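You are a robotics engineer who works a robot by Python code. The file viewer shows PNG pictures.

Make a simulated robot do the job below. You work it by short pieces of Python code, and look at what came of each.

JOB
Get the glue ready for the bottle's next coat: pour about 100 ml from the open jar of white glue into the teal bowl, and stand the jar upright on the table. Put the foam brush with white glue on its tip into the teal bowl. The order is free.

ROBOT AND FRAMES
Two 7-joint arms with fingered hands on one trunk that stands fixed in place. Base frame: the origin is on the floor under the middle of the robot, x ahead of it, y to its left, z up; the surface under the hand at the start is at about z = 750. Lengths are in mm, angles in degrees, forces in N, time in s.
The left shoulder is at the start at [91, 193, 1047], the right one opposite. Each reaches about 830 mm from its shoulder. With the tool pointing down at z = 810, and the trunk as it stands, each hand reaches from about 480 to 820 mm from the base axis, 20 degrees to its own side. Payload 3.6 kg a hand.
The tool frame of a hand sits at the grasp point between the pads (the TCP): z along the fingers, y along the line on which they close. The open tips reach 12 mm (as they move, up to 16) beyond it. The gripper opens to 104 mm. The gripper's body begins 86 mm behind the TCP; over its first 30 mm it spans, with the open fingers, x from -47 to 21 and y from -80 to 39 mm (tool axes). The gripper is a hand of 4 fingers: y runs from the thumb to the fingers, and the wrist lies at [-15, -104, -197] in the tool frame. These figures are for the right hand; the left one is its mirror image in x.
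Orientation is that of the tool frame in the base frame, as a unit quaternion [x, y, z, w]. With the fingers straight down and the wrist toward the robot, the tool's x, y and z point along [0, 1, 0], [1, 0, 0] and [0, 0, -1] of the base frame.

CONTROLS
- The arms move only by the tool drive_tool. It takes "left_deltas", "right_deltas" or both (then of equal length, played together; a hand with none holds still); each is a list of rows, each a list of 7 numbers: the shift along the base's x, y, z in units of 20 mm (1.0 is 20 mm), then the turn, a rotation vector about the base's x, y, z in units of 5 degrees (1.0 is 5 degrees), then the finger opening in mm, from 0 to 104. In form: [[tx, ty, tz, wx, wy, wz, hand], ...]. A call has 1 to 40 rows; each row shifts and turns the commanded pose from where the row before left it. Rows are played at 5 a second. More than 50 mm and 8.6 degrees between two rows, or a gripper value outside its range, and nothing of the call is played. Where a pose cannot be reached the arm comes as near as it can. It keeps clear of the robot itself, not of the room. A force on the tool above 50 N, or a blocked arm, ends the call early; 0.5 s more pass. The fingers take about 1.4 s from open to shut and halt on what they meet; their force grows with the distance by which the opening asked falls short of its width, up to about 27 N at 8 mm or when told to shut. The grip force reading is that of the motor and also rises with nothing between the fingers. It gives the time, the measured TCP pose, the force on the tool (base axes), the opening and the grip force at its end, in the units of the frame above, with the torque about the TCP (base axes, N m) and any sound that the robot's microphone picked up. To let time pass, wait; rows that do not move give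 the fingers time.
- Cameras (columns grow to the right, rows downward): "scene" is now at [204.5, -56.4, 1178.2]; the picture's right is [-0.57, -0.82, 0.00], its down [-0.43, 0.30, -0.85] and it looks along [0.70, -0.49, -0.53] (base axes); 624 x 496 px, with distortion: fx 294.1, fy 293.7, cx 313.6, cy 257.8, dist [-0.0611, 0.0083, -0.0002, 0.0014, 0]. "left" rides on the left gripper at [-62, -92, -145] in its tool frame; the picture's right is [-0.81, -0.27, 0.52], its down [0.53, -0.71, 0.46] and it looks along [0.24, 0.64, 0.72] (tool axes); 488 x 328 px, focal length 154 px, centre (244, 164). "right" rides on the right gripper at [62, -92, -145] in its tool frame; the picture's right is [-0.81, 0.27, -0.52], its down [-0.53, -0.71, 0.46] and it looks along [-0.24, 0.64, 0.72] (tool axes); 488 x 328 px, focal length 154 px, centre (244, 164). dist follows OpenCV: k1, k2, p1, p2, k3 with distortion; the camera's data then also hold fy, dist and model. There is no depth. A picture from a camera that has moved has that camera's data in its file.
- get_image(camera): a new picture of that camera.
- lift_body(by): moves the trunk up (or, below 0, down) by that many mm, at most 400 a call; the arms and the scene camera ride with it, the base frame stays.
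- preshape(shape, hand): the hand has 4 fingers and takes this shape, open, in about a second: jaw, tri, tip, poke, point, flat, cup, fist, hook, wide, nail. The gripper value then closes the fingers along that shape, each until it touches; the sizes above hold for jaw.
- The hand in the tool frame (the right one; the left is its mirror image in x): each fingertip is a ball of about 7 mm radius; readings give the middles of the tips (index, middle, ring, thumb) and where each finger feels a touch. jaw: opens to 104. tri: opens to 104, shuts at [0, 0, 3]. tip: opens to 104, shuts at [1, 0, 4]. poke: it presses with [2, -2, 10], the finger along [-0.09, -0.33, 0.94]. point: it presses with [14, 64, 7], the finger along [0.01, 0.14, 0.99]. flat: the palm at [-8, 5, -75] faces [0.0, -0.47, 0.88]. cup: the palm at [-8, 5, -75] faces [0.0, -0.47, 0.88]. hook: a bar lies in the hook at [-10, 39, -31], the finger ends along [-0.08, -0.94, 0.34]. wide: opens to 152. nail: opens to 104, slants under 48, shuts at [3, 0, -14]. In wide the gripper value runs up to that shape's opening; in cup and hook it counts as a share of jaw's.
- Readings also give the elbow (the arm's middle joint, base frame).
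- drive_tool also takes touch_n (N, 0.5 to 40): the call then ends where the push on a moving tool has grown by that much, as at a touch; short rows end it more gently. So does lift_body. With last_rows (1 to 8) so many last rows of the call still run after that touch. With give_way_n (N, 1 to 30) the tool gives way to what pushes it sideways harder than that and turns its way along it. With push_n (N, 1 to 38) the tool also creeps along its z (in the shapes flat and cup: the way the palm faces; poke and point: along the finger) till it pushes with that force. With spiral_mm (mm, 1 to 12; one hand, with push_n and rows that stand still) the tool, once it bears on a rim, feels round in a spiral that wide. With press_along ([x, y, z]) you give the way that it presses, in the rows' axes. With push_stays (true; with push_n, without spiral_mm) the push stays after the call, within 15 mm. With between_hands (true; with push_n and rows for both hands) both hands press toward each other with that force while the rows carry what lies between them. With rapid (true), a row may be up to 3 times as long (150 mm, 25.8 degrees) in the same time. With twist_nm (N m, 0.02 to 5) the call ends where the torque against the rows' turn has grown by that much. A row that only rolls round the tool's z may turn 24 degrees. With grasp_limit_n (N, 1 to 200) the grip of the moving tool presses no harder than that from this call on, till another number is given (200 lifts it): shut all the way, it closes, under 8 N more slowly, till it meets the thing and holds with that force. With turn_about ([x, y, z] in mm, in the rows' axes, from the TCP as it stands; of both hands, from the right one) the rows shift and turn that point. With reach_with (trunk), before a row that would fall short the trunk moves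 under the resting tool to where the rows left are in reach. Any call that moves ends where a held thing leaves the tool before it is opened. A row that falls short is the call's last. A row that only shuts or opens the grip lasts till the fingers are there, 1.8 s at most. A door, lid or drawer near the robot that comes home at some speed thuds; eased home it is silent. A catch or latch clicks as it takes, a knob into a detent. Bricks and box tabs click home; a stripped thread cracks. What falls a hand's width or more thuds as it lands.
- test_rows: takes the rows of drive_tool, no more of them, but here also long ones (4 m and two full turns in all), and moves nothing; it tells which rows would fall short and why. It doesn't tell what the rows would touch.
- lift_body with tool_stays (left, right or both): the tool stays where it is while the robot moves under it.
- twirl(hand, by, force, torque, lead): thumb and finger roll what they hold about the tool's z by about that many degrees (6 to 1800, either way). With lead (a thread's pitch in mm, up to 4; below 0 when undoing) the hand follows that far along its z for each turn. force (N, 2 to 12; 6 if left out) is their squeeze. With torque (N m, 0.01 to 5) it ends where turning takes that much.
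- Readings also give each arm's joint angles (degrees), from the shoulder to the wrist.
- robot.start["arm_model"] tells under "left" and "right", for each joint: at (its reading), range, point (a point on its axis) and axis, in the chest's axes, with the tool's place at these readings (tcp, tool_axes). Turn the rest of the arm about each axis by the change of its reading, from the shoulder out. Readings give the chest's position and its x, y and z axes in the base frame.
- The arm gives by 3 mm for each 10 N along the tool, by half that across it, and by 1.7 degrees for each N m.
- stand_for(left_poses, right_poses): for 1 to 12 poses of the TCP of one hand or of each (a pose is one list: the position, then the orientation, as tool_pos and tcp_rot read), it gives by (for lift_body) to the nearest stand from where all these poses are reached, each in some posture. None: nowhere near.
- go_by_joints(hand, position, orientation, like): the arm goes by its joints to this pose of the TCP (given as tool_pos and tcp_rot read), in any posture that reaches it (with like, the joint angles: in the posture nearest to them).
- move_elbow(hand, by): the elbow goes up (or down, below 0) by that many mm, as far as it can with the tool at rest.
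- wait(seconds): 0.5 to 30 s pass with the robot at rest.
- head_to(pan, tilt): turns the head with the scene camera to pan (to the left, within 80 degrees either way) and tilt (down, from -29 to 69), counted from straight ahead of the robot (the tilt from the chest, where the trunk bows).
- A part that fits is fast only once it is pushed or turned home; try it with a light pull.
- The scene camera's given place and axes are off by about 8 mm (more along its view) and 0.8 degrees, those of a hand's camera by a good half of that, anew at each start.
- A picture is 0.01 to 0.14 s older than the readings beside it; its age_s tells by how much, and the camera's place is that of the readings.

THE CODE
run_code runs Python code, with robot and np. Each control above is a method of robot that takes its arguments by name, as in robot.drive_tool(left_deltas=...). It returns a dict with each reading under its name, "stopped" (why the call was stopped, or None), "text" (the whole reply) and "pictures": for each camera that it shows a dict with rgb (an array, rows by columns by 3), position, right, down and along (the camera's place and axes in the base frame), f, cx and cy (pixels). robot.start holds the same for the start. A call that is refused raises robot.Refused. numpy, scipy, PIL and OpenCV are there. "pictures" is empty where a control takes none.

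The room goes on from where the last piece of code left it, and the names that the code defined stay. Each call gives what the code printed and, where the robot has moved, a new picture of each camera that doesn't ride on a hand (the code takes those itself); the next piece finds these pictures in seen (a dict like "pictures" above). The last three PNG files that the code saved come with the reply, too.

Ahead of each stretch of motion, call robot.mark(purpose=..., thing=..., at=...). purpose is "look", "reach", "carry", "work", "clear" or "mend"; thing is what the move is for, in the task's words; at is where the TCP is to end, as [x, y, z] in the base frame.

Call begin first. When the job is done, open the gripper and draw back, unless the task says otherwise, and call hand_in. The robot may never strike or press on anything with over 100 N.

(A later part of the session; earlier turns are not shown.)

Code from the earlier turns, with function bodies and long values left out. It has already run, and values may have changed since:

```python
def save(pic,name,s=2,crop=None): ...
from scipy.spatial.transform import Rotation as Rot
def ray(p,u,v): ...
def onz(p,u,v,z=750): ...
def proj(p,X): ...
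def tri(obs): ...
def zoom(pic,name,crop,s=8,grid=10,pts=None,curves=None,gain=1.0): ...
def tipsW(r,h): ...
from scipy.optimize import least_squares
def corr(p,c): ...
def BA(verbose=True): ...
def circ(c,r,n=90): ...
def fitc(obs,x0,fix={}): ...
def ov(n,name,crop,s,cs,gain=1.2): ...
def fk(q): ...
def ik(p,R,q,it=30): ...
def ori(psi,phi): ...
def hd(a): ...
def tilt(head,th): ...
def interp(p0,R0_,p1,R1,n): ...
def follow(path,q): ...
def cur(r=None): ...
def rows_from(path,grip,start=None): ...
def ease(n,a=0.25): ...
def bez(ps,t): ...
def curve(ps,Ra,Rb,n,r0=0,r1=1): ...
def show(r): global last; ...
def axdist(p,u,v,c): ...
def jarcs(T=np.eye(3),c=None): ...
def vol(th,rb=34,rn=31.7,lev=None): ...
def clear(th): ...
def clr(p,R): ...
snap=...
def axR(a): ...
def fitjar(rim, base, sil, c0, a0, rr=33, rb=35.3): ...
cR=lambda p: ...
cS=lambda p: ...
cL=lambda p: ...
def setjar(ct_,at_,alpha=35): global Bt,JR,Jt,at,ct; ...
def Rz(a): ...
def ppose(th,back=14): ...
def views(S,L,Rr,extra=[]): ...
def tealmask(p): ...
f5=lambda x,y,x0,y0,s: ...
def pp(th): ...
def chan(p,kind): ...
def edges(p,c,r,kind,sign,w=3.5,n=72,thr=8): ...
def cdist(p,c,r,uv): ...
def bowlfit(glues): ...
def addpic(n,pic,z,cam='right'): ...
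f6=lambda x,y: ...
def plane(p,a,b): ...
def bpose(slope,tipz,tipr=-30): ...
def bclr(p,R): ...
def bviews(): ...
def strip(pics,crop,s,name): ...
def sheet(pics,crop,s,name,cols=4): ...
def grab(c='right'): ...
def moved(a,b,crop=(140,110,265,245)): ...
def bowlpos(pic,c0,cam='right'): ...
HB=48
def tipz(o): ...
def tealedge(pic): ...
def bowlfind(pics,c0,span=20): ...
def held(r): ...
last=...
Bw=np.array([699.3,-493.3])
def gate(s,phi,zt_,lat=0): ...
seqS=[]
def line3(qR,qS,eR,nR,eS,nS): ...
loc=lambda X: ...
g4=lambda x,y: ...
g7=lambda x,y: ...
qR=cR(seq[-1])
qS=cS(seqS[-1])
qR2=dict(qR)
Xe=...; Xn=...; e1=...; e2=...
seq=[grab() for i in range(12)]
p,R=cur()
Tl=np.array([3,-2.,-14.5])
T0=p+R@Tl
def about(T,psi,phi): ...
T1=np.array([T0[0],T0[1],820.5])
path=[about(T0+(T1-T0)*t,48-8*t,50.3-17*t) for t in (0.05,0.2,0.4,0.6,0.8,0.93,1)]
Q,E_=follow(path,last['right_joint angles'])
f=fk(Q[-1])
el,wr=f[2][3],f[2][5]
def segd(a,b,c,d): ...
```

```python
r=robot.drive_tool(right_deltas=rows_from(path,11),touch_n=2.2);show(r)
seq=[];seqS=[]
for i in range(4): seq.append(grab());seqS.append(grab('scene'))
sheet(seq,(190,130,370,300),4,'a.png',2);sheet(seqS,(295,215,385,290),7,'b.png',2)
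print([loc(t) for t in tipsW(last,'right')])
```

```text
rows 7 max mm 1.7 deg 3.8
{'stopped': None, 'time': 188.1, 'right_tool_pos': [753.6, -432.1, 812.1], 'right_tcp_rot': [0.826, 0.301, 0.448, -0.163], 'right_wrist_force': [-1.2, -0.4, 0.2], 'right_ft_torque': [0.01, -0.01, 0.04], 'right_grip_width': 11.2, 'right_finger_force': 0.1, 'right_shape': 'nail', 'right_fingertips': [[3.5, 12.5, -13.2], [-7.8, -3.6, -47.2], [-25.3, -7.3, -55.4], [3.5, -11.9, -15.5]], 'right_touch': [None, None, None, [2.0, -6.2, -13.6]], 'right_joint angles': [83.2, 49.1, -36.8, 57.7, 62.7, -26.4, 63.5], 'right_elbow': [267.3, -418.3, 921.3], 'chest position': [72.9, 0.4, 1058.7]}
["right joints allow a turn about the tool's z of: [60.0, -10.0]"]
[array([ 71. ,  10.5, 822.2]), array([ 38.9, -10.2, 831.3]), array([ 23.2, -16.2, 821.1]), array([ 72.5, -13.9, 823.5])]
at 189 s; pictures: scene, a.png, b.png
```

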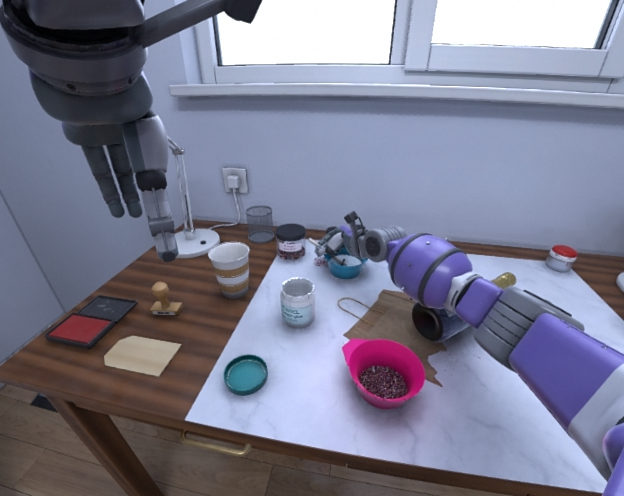

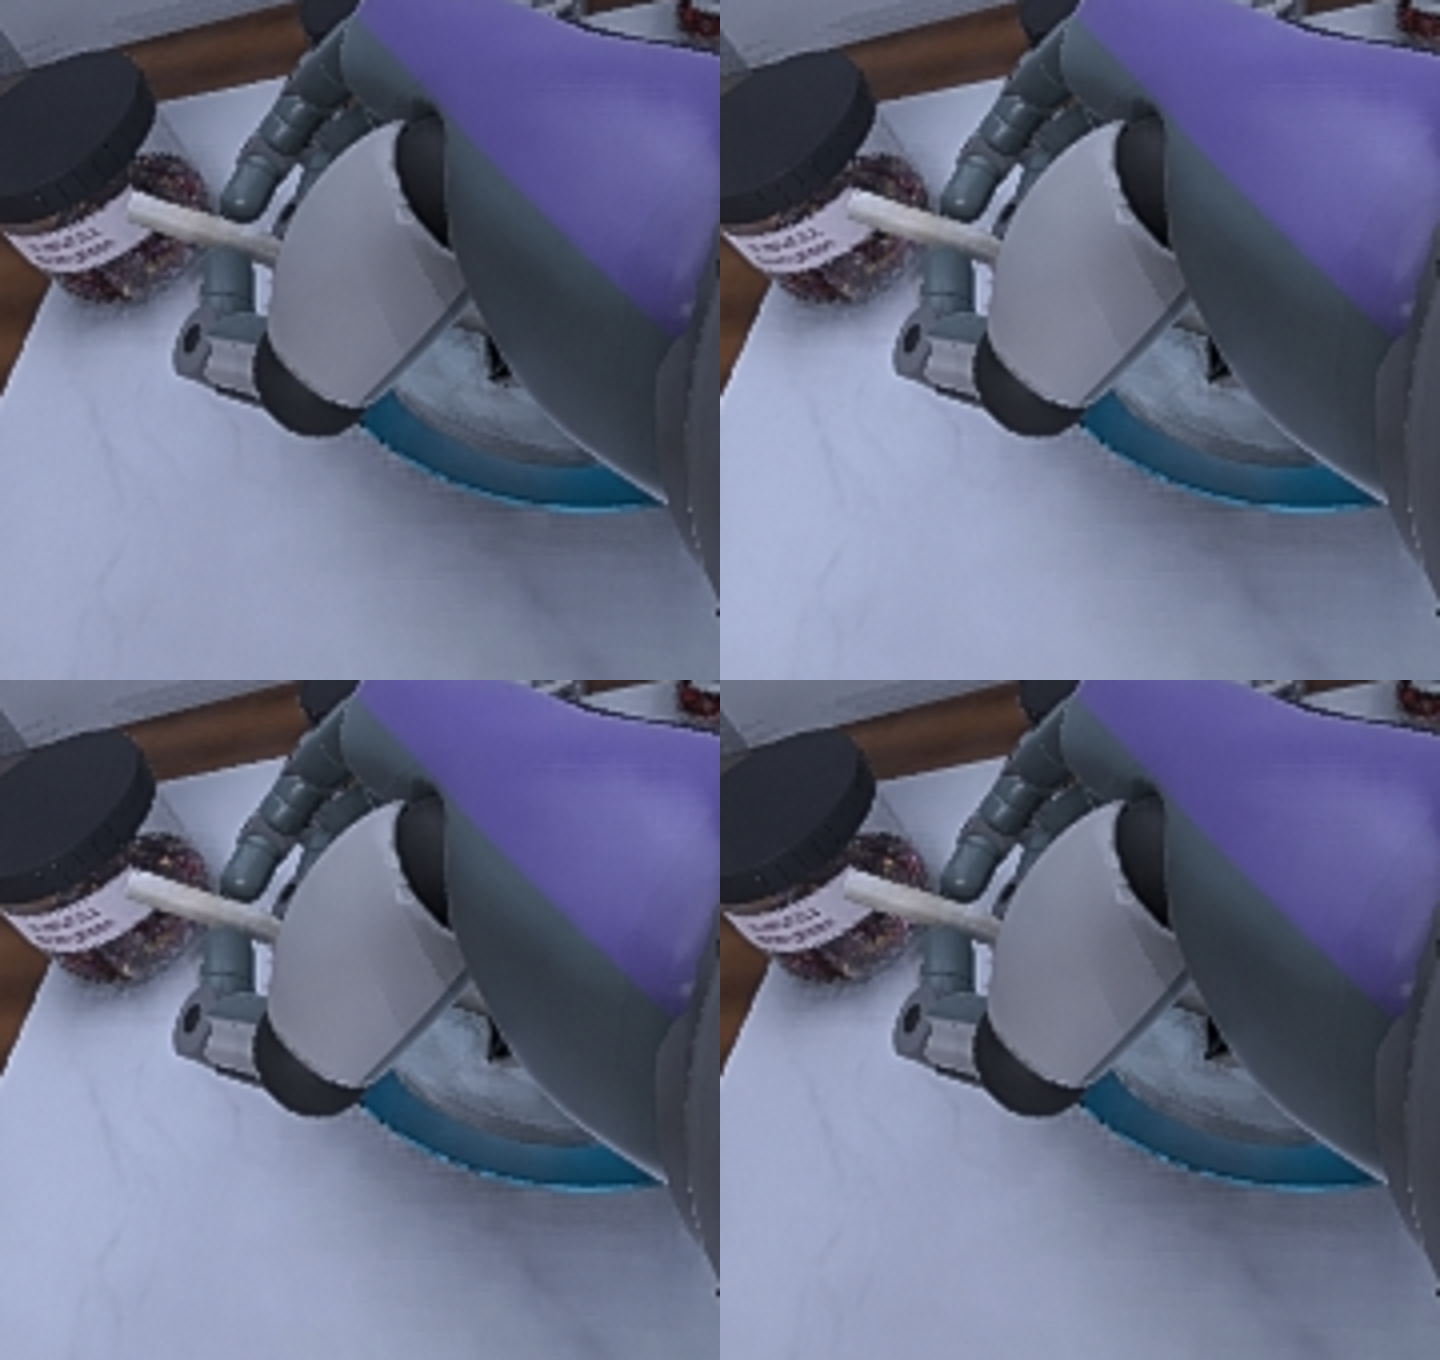

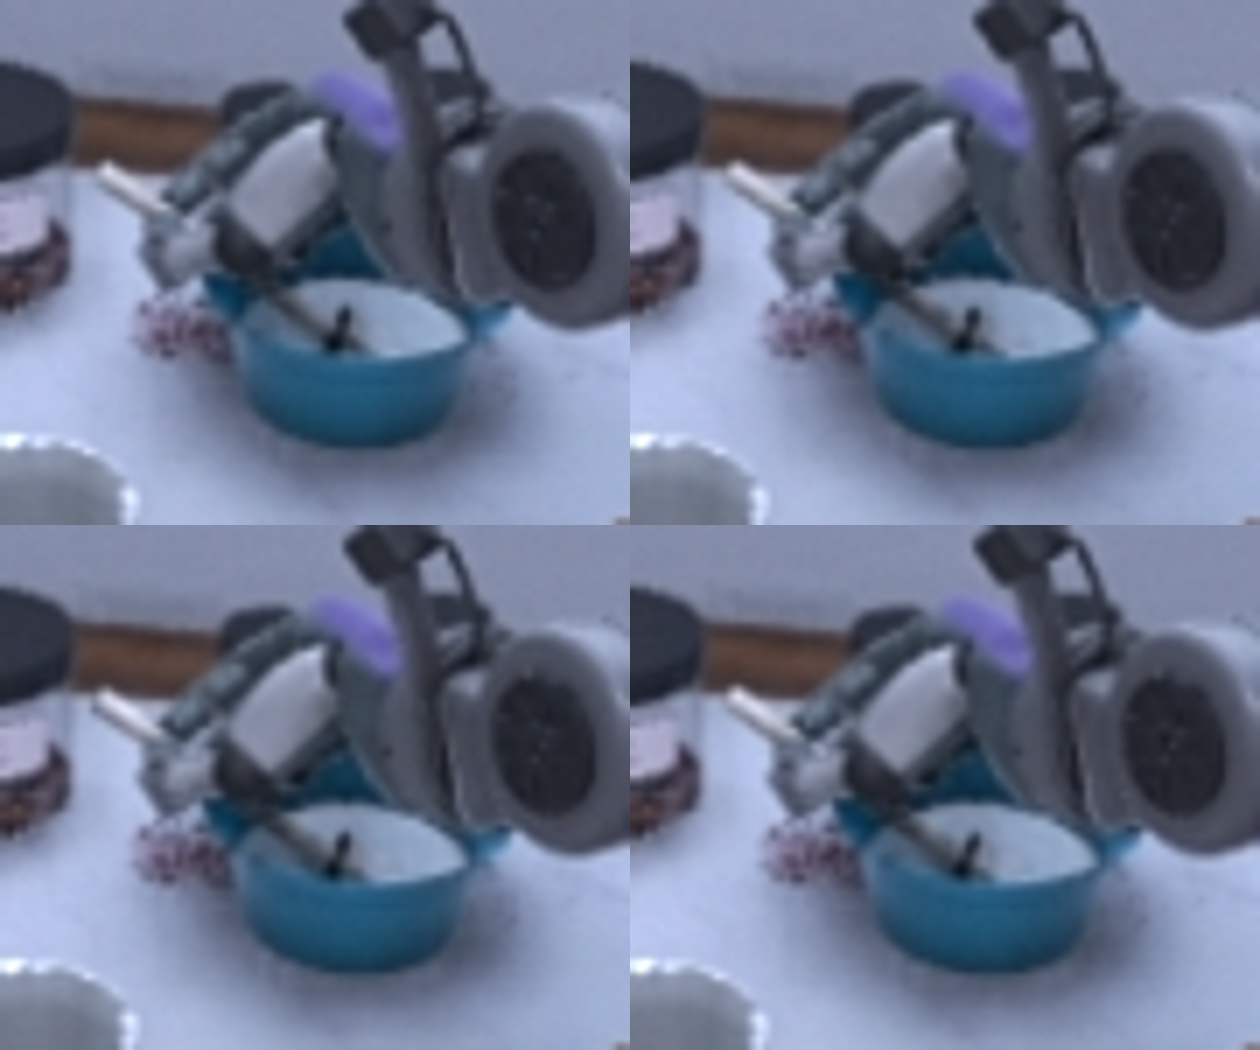

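```python
r=robot.drive_tool(right_deltas=[[0,0,0,0,0,0,0]],grasp_limit_n=6);show(r)
seq=[];seqS=[]
for i in range(2): seq.append(grab());seqS.append(grab('scene'))
sheet(seq,(190,130,370,300),4,'a.png',2);sheet(seqS,(295,215,385,290),7,'b.png',2)
print(held(r),[loc(t) for t in tipsW(last,'right')],moved(seq[0],seq[1],(215,160,360,280)))
```

```text
{'stopped': None, 'time': 192.5, 'right_tool_pos': [753.5, -432.1, 812.0], 'right_tcp_rot': [0.826, 0.301, 0.448, -0.163], 'right_wrist_force': [0.5, -0.3, -0.1], 'right_mean force': [-0.05, 0.12, -0.12], 'right_ft_torque': [0.03, -0.02, 0.02], 'right_grip_width': 6.5, 'right_finger_force': 5.8, 'right_shape': 'nail', 'right_fingertips': [[4.1, 9.3, -14.3], [-7.9, -3.9, -54.5], [-25.2, -8.1, -63.1], [3.5, -10.1, -16.3]], 'right_touch': [[1.4, 3.4, -10.1], None, None, [2.0, -5.0, -10.9]], 'right_joint angles': [83.2, 49.1, -36.8, 57.7, 62.8, -26.4, 63.5], 'right_elbow': [267.3, -418.3, 921.3], 'chest position': [72.9, 0.4, 1058.7]}
["right joints allow a turn about the tool's z of: [60.0, -10.0]"]
True [array([ 70.8,   7.2, 823.2]), array([ 32.8, -11.5, 835.1]), array([ 16.9, -17.9, 825.3]), array([ 71.5, -12.3, 823.8])] 172
at 193 s; pictures: scene, a.png, b.png
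```

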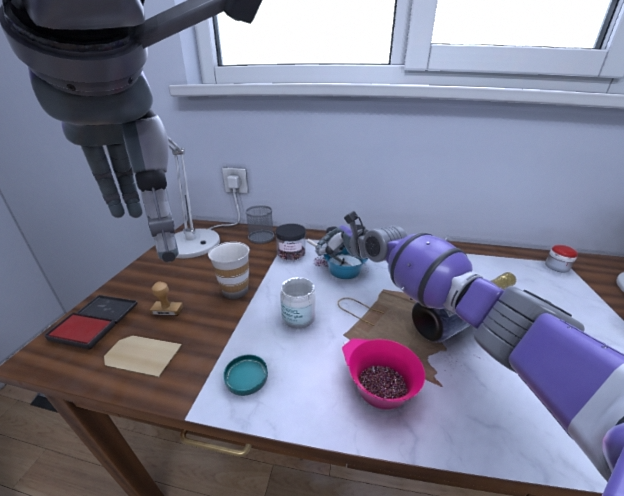

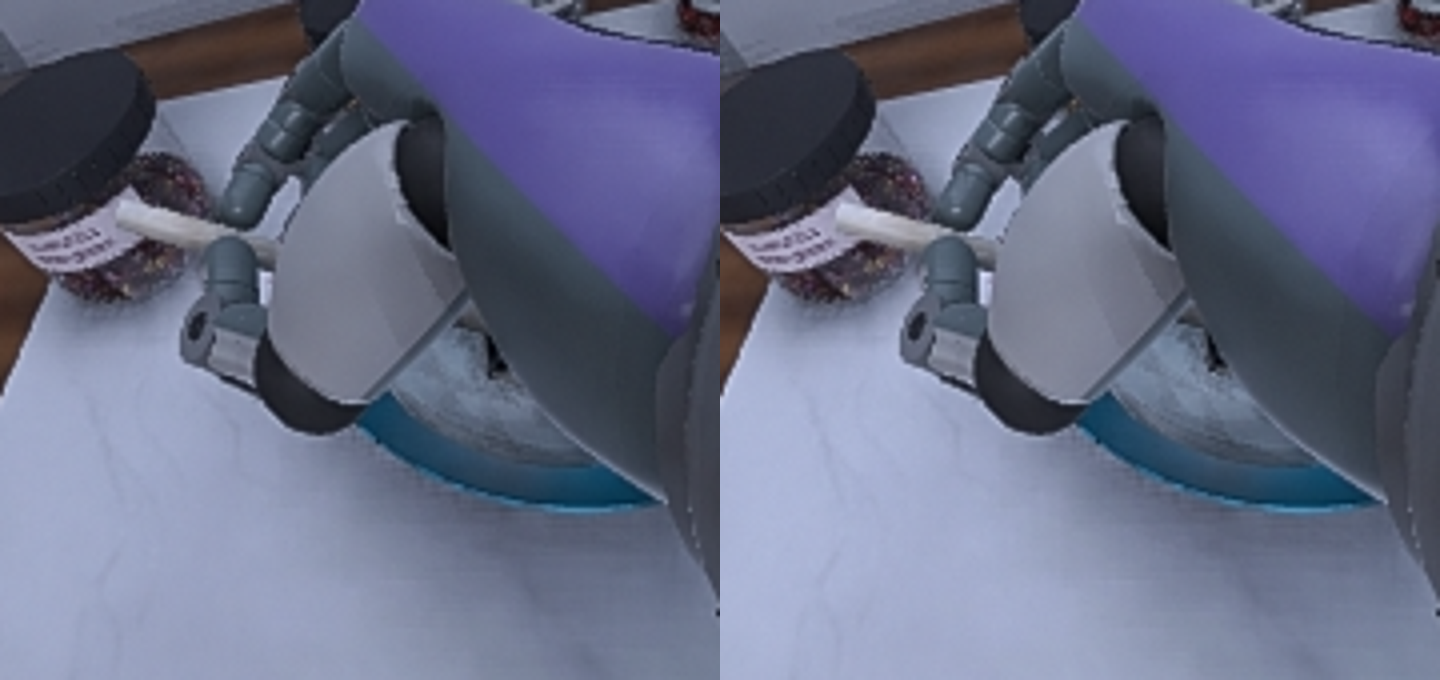

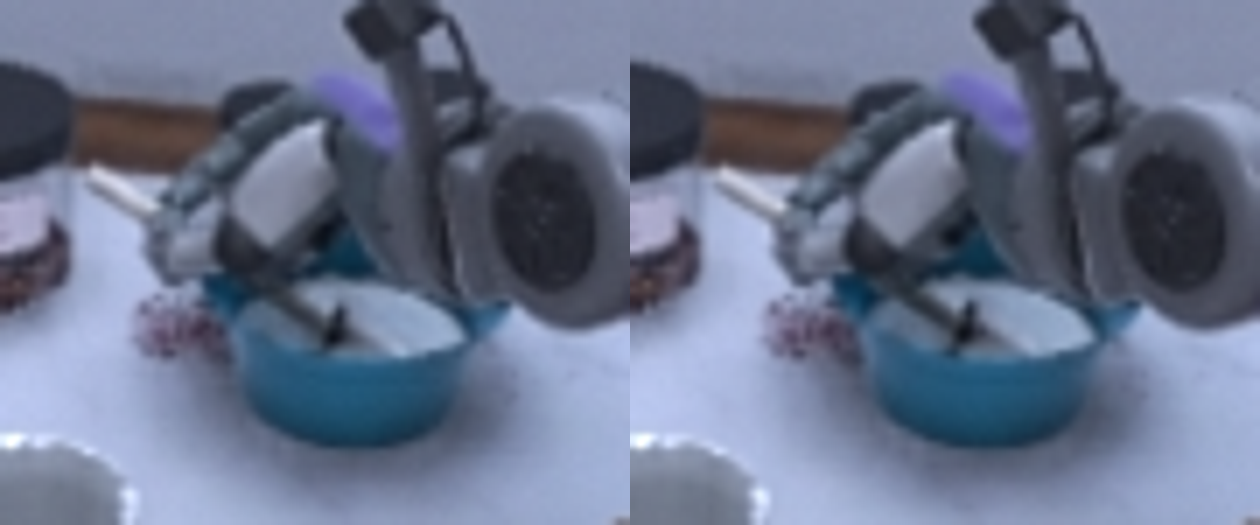

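```python
p,R=cur();qR=cR(seq[-1]);qS=cS(seqS[-1])
Xe,e1=tri([(qR,*g4(117,215)),(qS,*g7(91,175))]);Pn=p+R@np.array([1.7,-0.8,-10.3])
print('end',loc(Xe),e1,'pinch',loc(Pn),np.linalg.norm(Xe-Pn))
o,d=ray(qS,*g7(332,330));ts=np.linspace(650,850,2001);Xs=o+d*ts[:,None];k=np.abs(np.linalg.norm(Xs-Xe,axis=1)-106.5)+0.02*np.abs((Xs[:,:2]-Bw)@hd(HB-90)[:2]+5);Xn=Xs[np.argmin(k)];print('neck',loc(Xn))
print(bowlpos(seqS[-1],Bw,'scene'))
Tl=np.array([1.7,-0.8,-10.3]);T1=Pn+hd(HB)*2;T1[2]=817
path=[about(Pn+(T1-Pn)*t,40+4*t,33.3+26*t) for t in ease(10)]
r=robot.drive_tool(right_deltas=rows_from(path,0),touch_n=2.2);show(r)
S30,L30,R30=snap();R30b=grab()
zoom(R30,'a.png',(200,150,360,290),7,gain=1.4);zoom(S30,'b.png',(295,215,385,290),11,gain=1.2);zoom(L30,'c.png',(350,30,465,115),8,gain=1.2)
print(moved(R30,R30b,(215,160,360,280)))
```

```text
end [101.5  -3.7 835.7] [array([0.1, 0.1]), array([-0. , -0.1])] pinch [ 74.2  -2.5 819. ] 31.988705008538954
neck [  9.6 -15.  783.2]
(array([ 698.8, -491.1]), 28)
rows 10 max mm 0.7 deg 3.3
{'stopped': None, 'time': 195.6, 'right_tool_pos': [751.7, -431.3, 807.1], 'right_tcp_rot': [0.895, 0.359, 0.244, -0.101], 'right_wrist_force': [0.0, -0.6, -0.1], 'right_ft_torque': [0.01, -0.01, 0.03], 'right_grip_width': 4.8, 'right_finger_force': 4.6, 'right_shape': 'nail', 'right_fingertips': [[4.1, 9.3, -14.3], [-8.0, -2.9, -55.5], [-24.8, -5.7, -62.9], [2.8, -9.9, -14.6]], 'right_touch': [[0.9, 3.0, -9.7], None, None, [1.9, -5.2, -9.3]], 'right_joint angles': [98.2, 44.5, -46.1, 50.4, 51.3, -49.5, 56.8], 'right_elbow': [309.8, -396.6, 957.7], 'chest position': [73.0, 0.5, 1058.7]}
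["right joints allow a turn about the tool's z of: [40.0, -30.0]"]
0
at 196 s; pictures: scene, a.png, b.png, c.png
```

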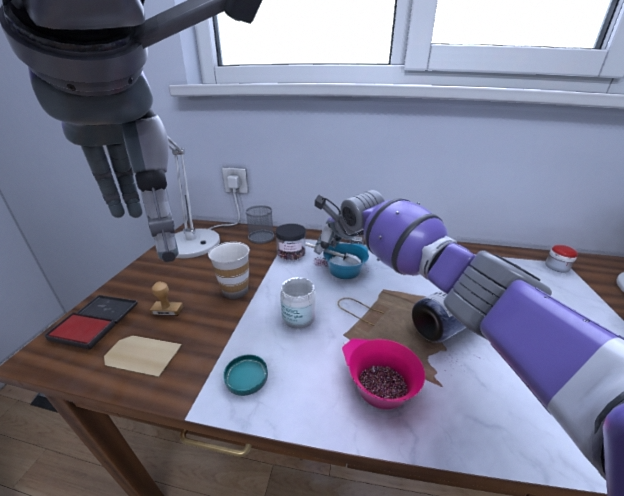

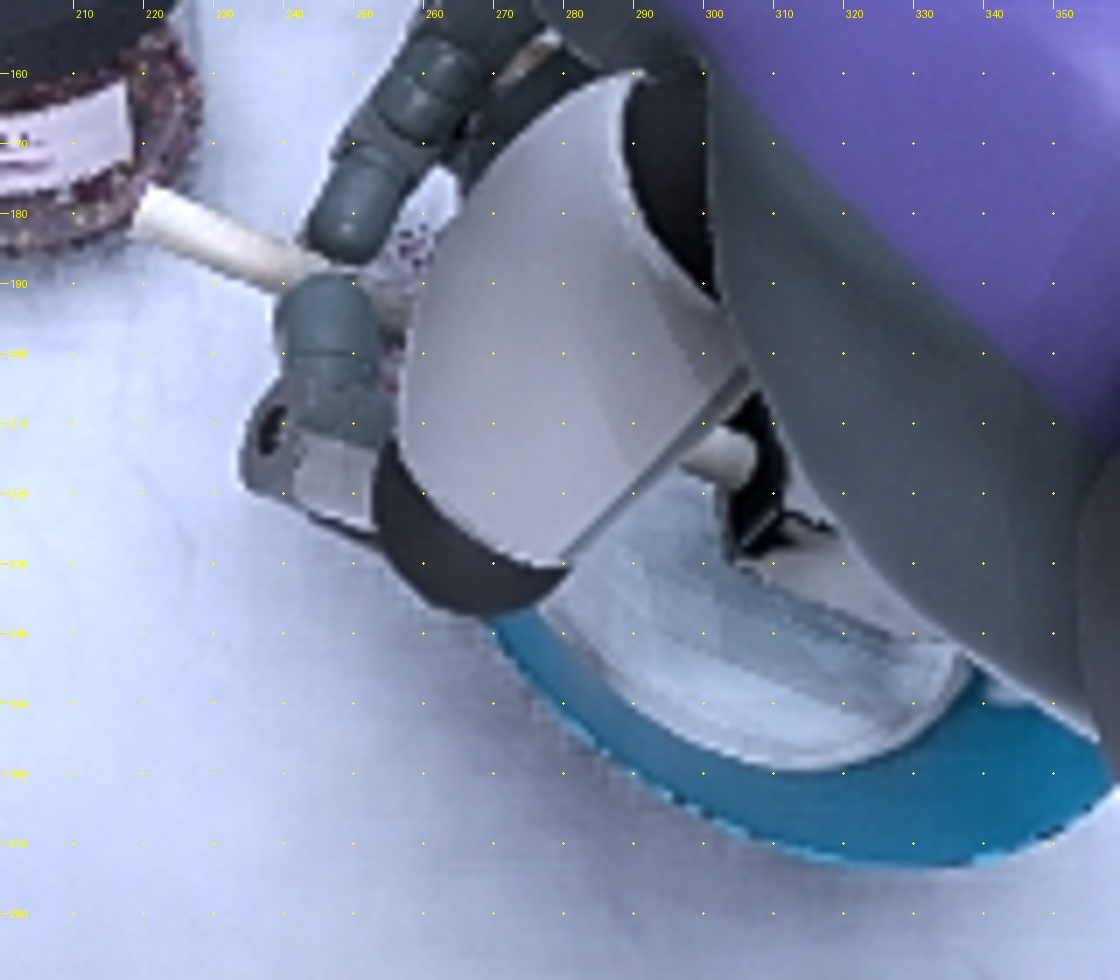

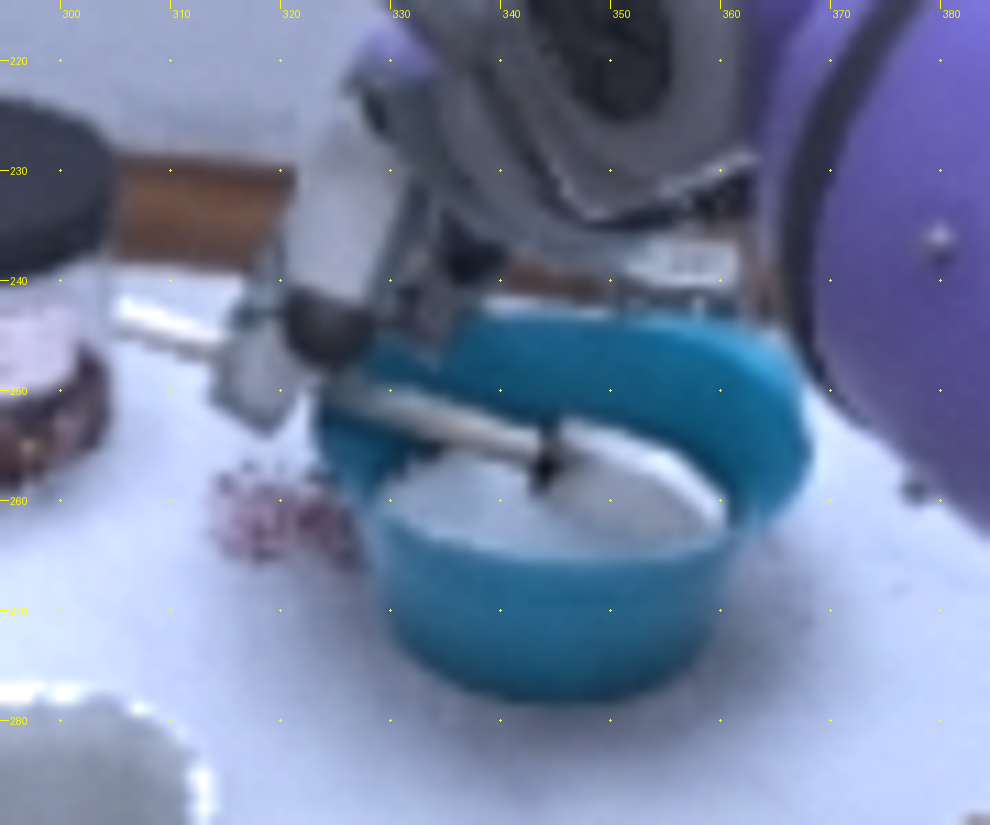

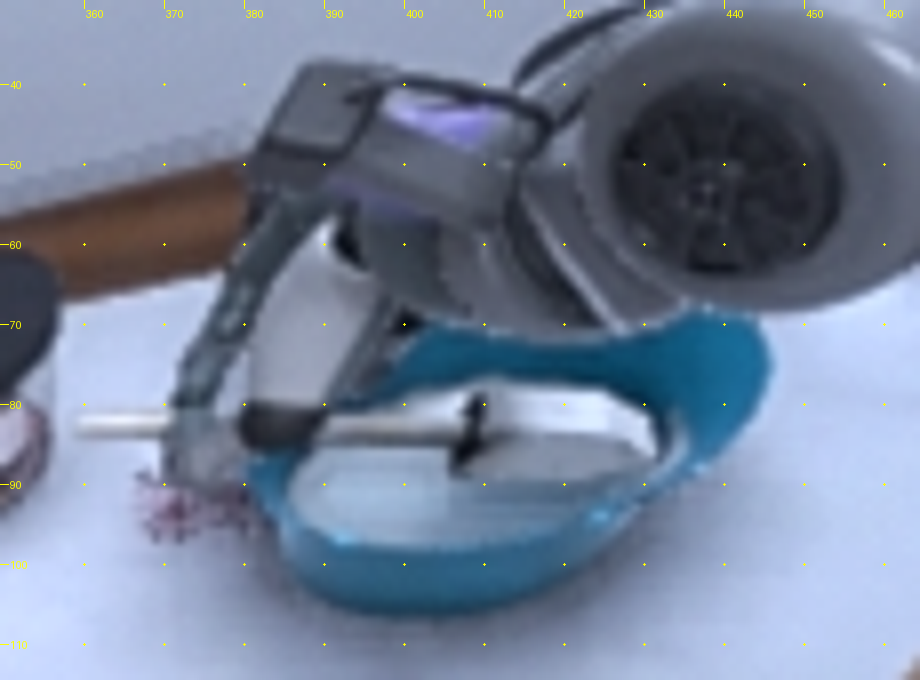

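```python
p,R=cur()
b=[bowlpos(R30,Bw)[0],bowlpos(S30,Bw,'scene')[0],bowlpos(L30,Bw,'left')[0]];print(b)
Xe,e1=tri([(cR(R30),219.5,179.5),(cS(S30),305.3,242.8),(cL(L30),359.3,82.6)])
Xn,e2=tri([(cR(R30),305,215),(cS(S30),343.3,255.2),(cL(L30),407,83.6)])
print(loc(Xe),loc(Xn),np.linalg.norm(Xe-Xn),e1,e2)
zoom(L30,'a.png',(395,68,445,100),22,gain=1.1,grid=5);zoom(S30,'b.png',(335,245,370,270),30,gain=1.2,grid=5);zoom(R30,'c.png',(290,195,360,262),15,gain=1.5,grid=5)
```

```text
[array([ 695.9, -491.1]), array([ 698. , -489.3]), array([ 698.4, -489.3])]
[107.6  -0.3 823.6] [  6.7 -11.4 801.3] 104.01475969876061 [array([-0.3, -0.3]), array([ 0.1, -0. ]), array([0.1, 0.1])] [array([-0.7,  0.2]), array([ 0.2, -0.1]), array([0., 0.])]
at 196 s; pictures: a.png, b.png, c.png
```

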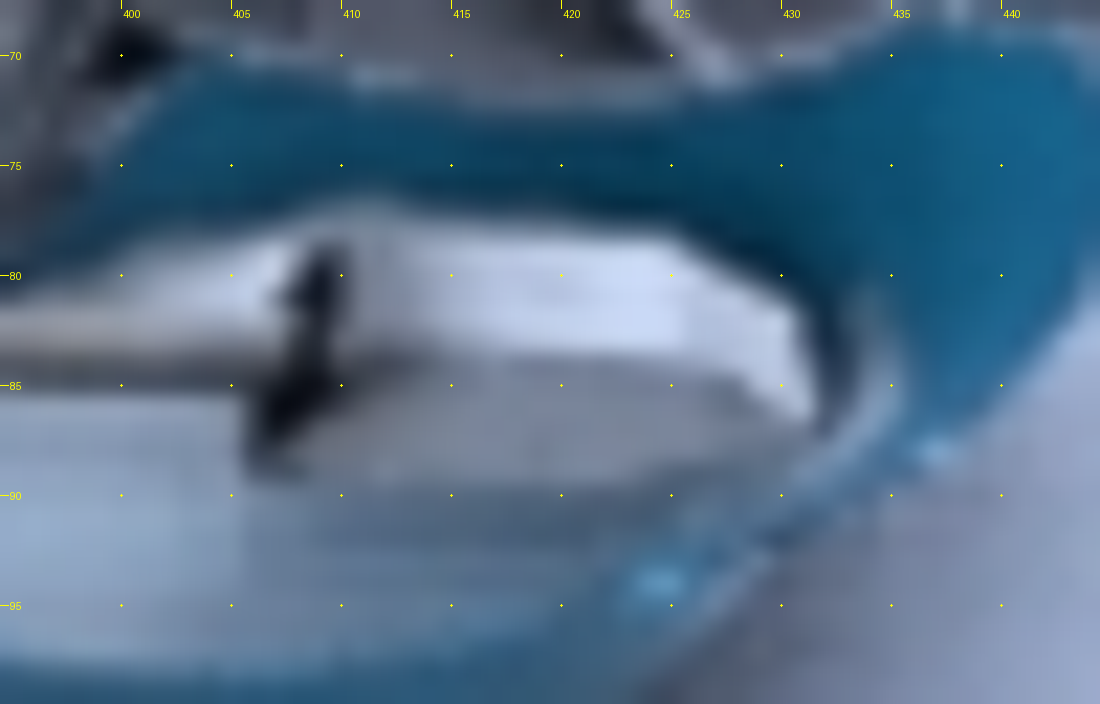

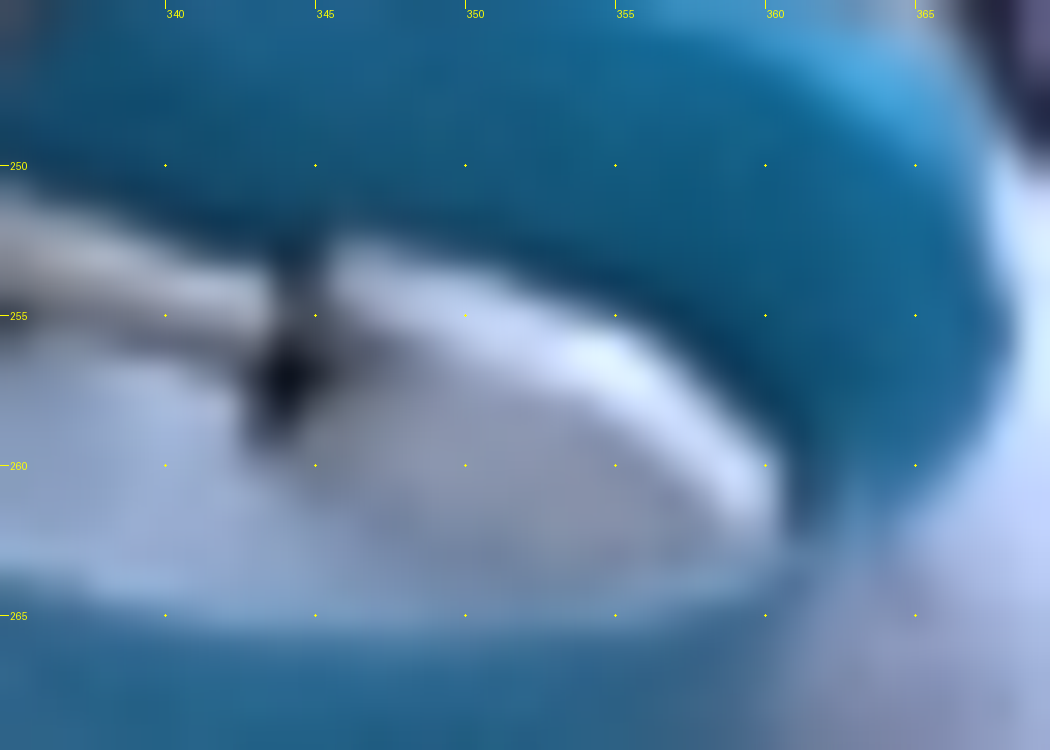

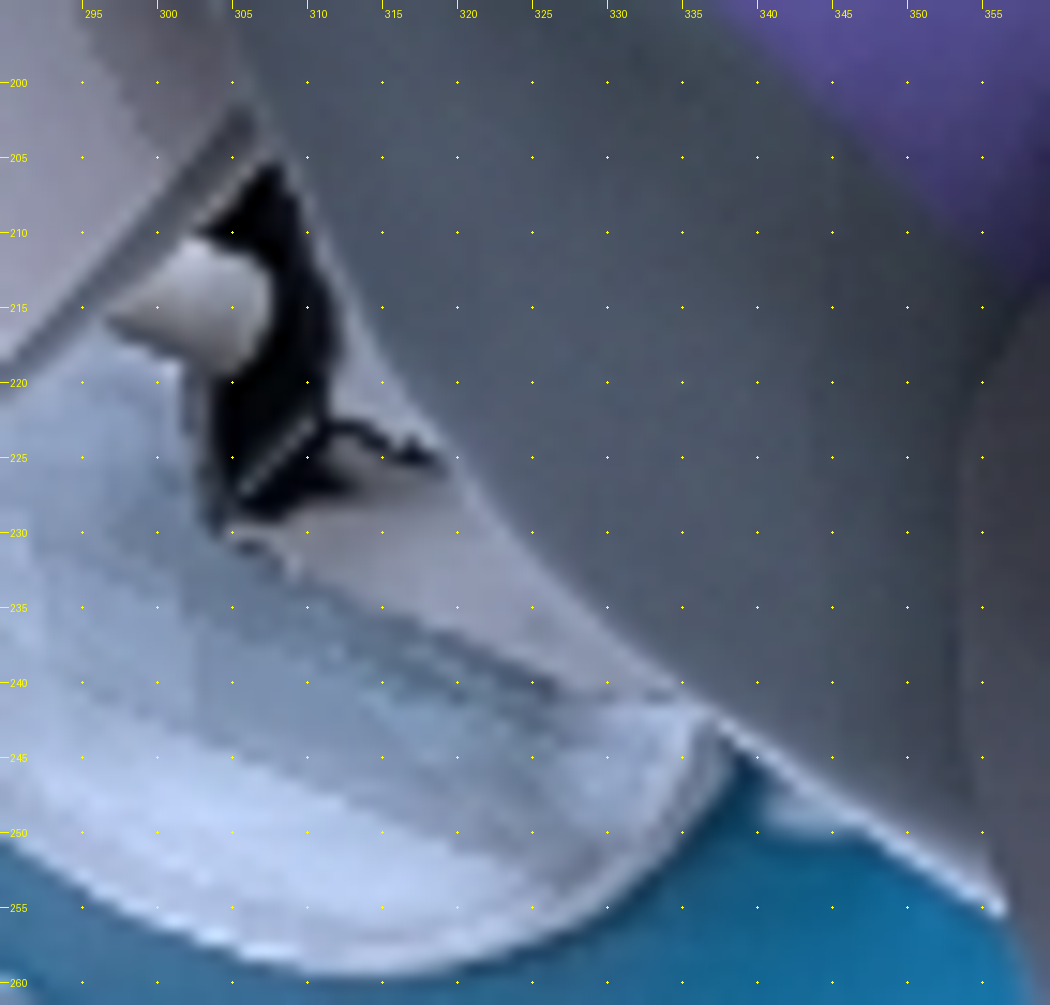

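```python
Bw=np.array([697.6,-489.8])
d0=(Xn-Xe)/np.linalg.norm(Xn-Xe)
def frame(d,rho):
    l=np.cross(-d,[0,0,1.]);l/=np.linalg.norm(l);u=np.cross(l,-d);a=np.radians(rho)
    return l*np.cos(a)+u*np.sin(a),u*np.cos(a)-l*np.sin(a)
def res(x):
    d=d0+np.array([x[0],-x[0],x[1]])/150;d/=np.linalg.norm(d);l,u=frame(d,x[2]);tip=Xe+d*x[3];nk=Xe+d*105
    return np.concatenate([proj(cL(L30),tip-l*x[4])[0]-[431.6,86.8],proj(cL(L30),tip+l*x[4])[0]-[430.3,81.3],proj(cS(S30),tip-l*x[4])[0]-[360,263],proj(cS(S30),tip+l*x[4])[0]-[360.3,259.8],
      (proj(cR(R30),nk-l*13+u*x[5])[0]-proj(cR(R30),nk)[0]-[310.3-305,222.3-215])*.5,(proj(cR(R30),nk-l*13-u*x[5])[0]-proj(cR(R30),nk)[0]-[305.5-305,227.5-215])*.5,[x[0]/3,x[1]/3,(x[4]-14.5)/1.5,(x[5]-6)/2]])
s=least_squares(res,[0,0,0,149,14,6]);x=s.x;print(x.round(1),s.fun.round(1))
d=d0+np.array([x[0],-x[0],x[1]])/150;d/=np.linalg.norm(d);l,u=frame(d,x[2]);tip=Xe+d*x[3]
print('tip',loc(tip),loc(tip-l*x[4]),loc(tip+l*x[4]),'end',loc(Xe),'pinch',loc(p+R@np.array([1.4,-1.1,-9.5])),'l.lat',l@hd(HB-90),np.degrees(np.arcsin(d[2])))
print('tool: end',(R.T@(Xe-p)).round(1),'tip',(R.T@(tip-p)).round(1),'l',(R.T@l).round(2))
```

```text
[  0.4  -1.4 -17.6 149.   14.6   5.4] [ 0.1  0.3  0.2  0.4  0.2 -0.8 -0.2 -0.4 -0.5 -0.3 -0.9 -0.1  0.1 -0.5
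  0.1 -0.3]
tip [-38.2 -12.1 790.2] [-37.7 -26.1 794.5] [-38.7   1.9 785.9] end [106.2   3.3 823.6] pinch [ 76.1  -0.3 816. ] l.lat 0.9552315136243257 -12.95776473942095
tool: end [31.3  0.2 -0.7] tip [-110.6   -4.4  -45.8] l [-0.12  0.96  0.27]
at 196 s; pictures: none, as the robot has not moved
```

```python
te=R.T@(Xe-p);tt_=R.T@(tip-p);lB=R.T@l;dB=(te-tt_)/np.linalg.norm(te-tt_)
HB=45
def bpose2(tip_s,tip_z,rim_z,rho=0,tip_lat=0):
    tp=np.array([*Bw,tip_z])+hd(HB)*tip_s+hd(HB-90)*tip_lat;rp=np.array([*Bw,rim_z])+hd(HB)*58.5
    xw=(rp-tp)/np.linalg.norm(rp-tp);lw,uw=frame(-xw,rho);W=np.stack([xw,lw,np.cross(xw,lw)],1)
    yt=lB-dB*(lB@dB);yt/=np.linalg.norm(yt);T=np.stack([dB,yt,np.cross(dB,yt)],1)
    R=W@T.T;return tp-R@tt_,R
pf,Rf=bpose2(-41.5,785.5,808.5,-3);print(pf.round(1),Rf.round(2),np.degrees(Rot.from_matrix(Rf@R.T).magnitude()))
print([loc(t) for t in np.array(last['right_fingertips'])@Rf.T+pf])
path=curve([p,pf],R,Rf,8)
Q,E_=follow(path,last['right_joint angles']);f=fk(Q[-1]);el,wr=f[2][3],f[2][5];cl=segd(el,wr,np.array([420,-455,794.]),np.array([408,-620,794.]))-94;print(el.round(),wr.round(),E_,cl)
# keep the tip on a straight line while turning
t0=p+R@tt_;t1=pf+Rf@tt_
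path=[(t0+(t1-t0)*t-Rk@tt_,Rk) for t,(_,Rk) in zip(ease(8),path)]
if cl>15:
    robot.mark(purpose='mend',thing='foam brush with white glue on its tip',at=[float(x) for x in pf.round()])
    r=robot.drive_tool(right_deltas=rows_from(path,0),touch_n=1.8);show(r)
    def bviews():
        S,L,Rr=snap();p,R=cur();bl=np.array([te,tt_,tt_+14.5*lB,tt_-14.5*lB])@R.T+p
        bc=[circ([*Bw,801.5],59.5),bl]
        q=cR(Rr);zoom(q,'a.png',(200,150,370,290),6,curves=[proj(q,c) for c in bc],gain=1.4)
        q=cL(L);zoom(q,'b.png',(355,55,460,115),11,curves=[proj(q,c) for c in bc],gain=1.1)
        q=cS(S);zoom(q,'c.png',(300,230,380,285),14,curves=[proj(q,c) for c in bc],gain=1.2)
        return S,L,Rr
    S31,L31,R31=bviews()
```

```text
[ 754.3 -437.5  802.8] [[ 0.54  0.67  0.51]
 [ 0.68 -0.7   0.2 ]
 [ 0.49  0.24 -0.84]] 14.183405440883817
[array([ 73.2,   8.6, 819. ]), array([ 42.3, -11. , 844.6]), array([ 24.1, -13.7, 841.8]), array([ 72.3, -10. , 814.1])]
[ 286. -412.  936.] [ 576. -414.  935.] 0.0005224299386257334 53.734006045779296
rows 8 max mm 1.3 deg 2.2
{'stopped': None, 'time': 197.9, 'right_tool_pos': [754.0, -437.1, 803.2], 'right_tcp_rot': [0.876, 0.388, 0.285, 0.015], 'right_wrist_force': [-0.3, -0.7, 1.0], 'right_ft_torque': [-0.05, -0.01, -0.03], 'right_grip_width': 5.0, 'right_finger_force': 4.4, 'right_shape': 'nail', 'right_fingertips': [[4.1, 9.3, -14.3], [-8.0, -2.9, -55.5], [-24.8, -5.7, -62.9], [2.8, -9.9, -14.6]], 'right_touch': [[2.2, 3.0, -9.4], None, None, [1.8, -5.6, -11.3]], 'right_joint angles': [90.1, 48.1, -46.4, 62.2, 31.9, -40.0, 71.7], 'right_elbow': [285.3, -410.0, 933.1], 'chest position': [72.9, 0.4, 1058.7]}
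["right joints allow a turn about the tool's z of: [60.0, -20.0]"]
at 198 s; pictures: scene, a.png, b.png, c.png
```

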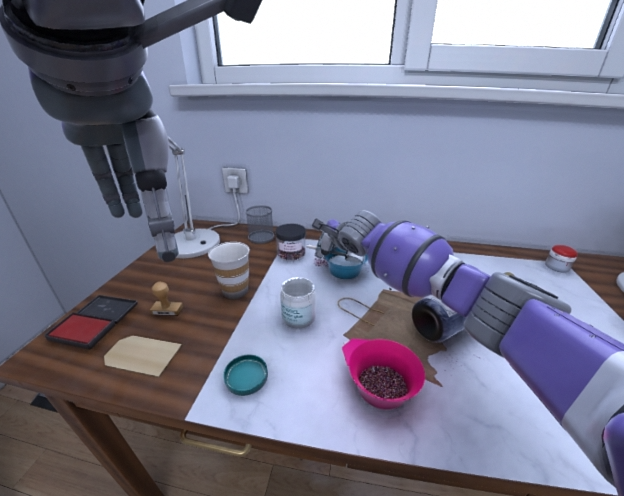

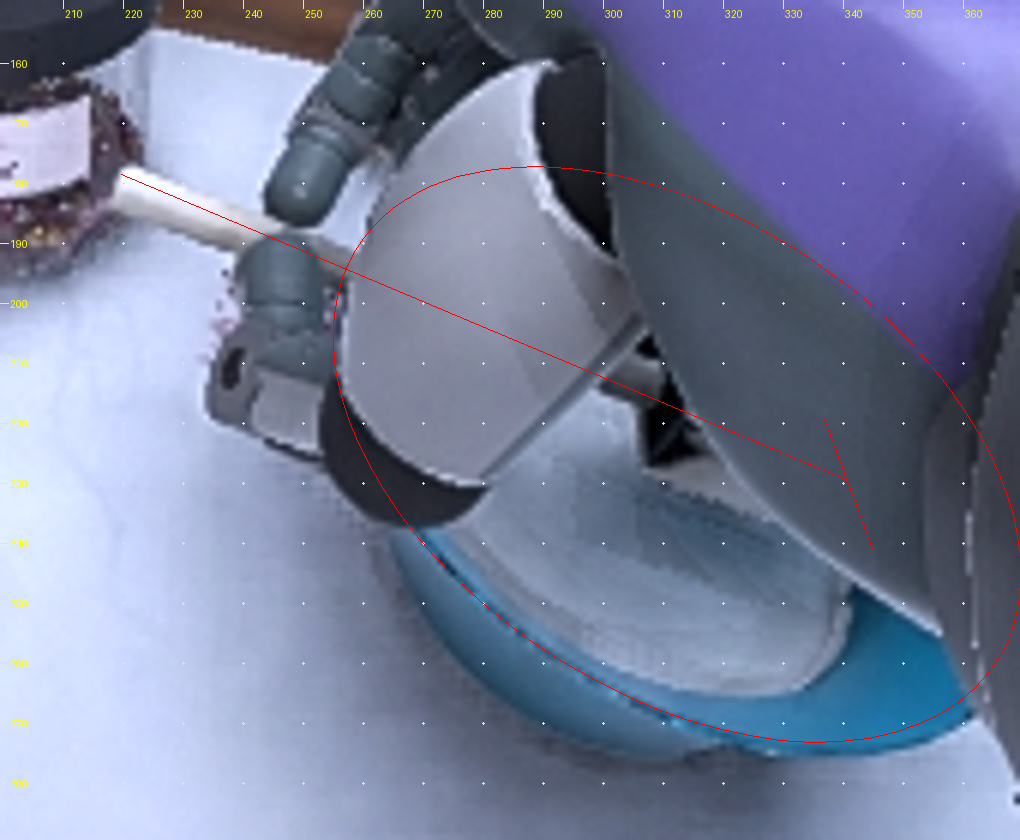

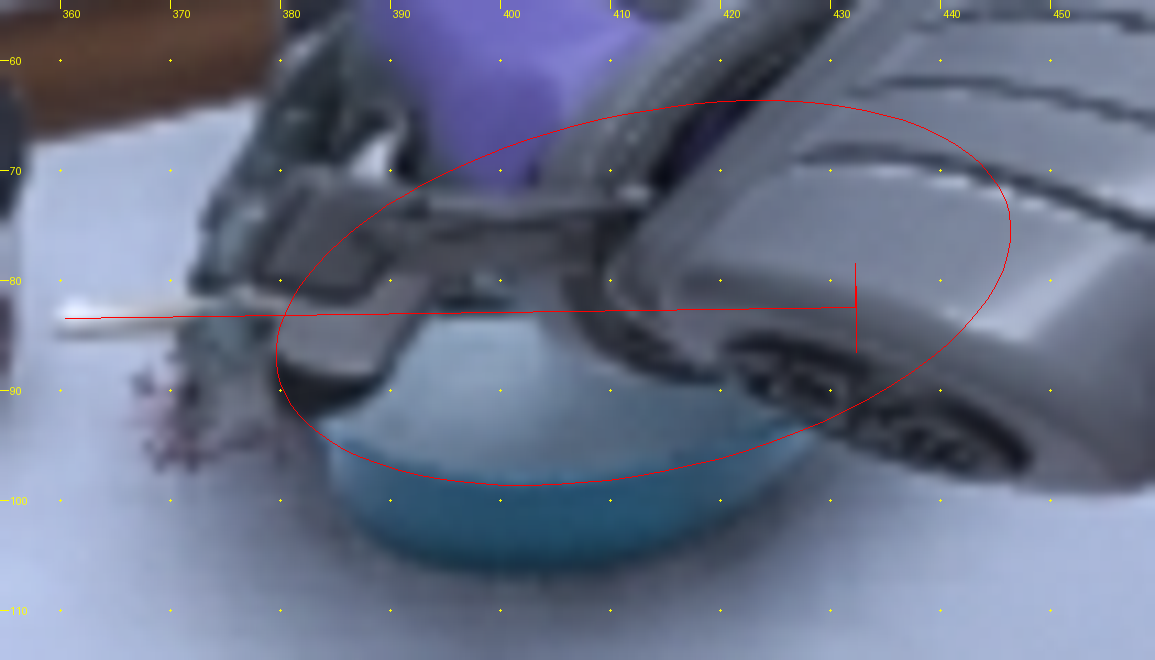

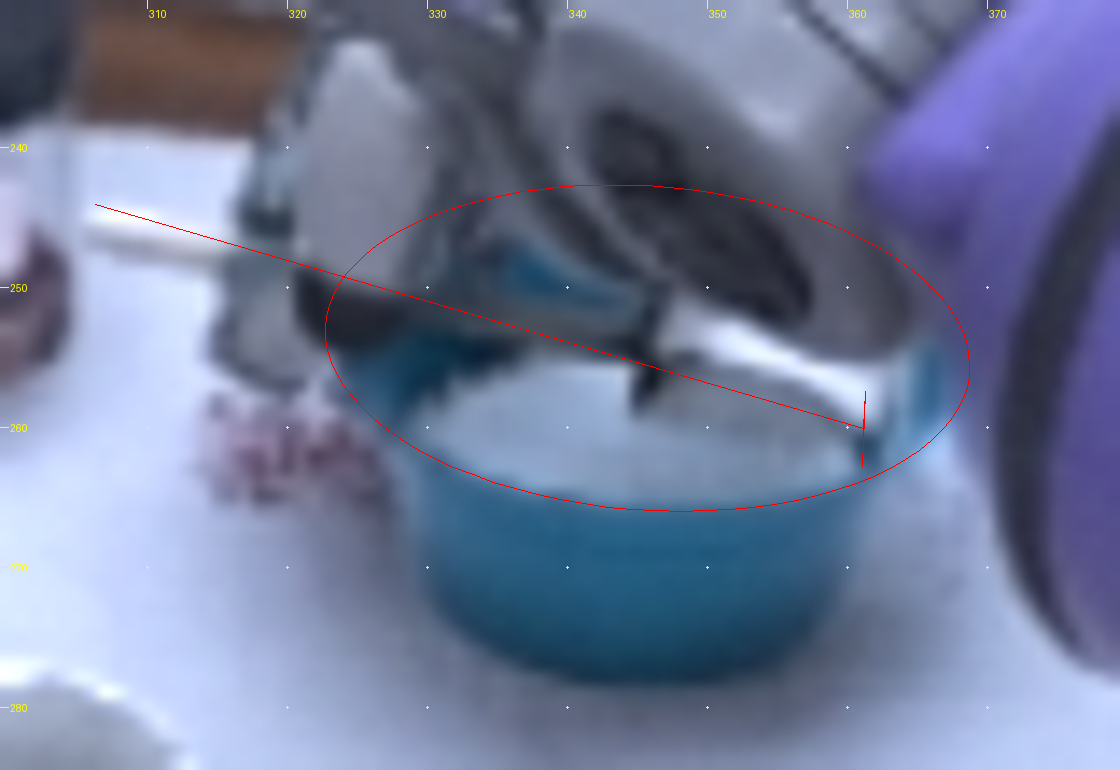

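```python
p,R=cur()
b=[bowlpos(R31,Bw)[0],bowlpos(S31,Bw,'scene')[0],bowlpos(L31,Bw,'left')[0]];print(b)
zoom(S31,'a.png',(300,238,372,272),18,gain=1.3,grid=5);zoom(R31,'b.png',(205,170,345,245),9,gain=1.5,grid=5)
w=robot.wait(seconds=1.5);last=w;print(w['right_mean force'],w['right_ft_torque'],w.get('right_touch'))
```

```text
[array([ 695.5, -489.9]), array([ 697.3, -487. ]), array([ 690.2, -483.6])]
[0.51, 0.06, 0.65] [0.04, 0.03, 0.02] [[1.1, 2.9, -9.4], None, None, [2.4, -4.5, -10.5]]
at 200 s; pictures: scene, a.png, b.png
```

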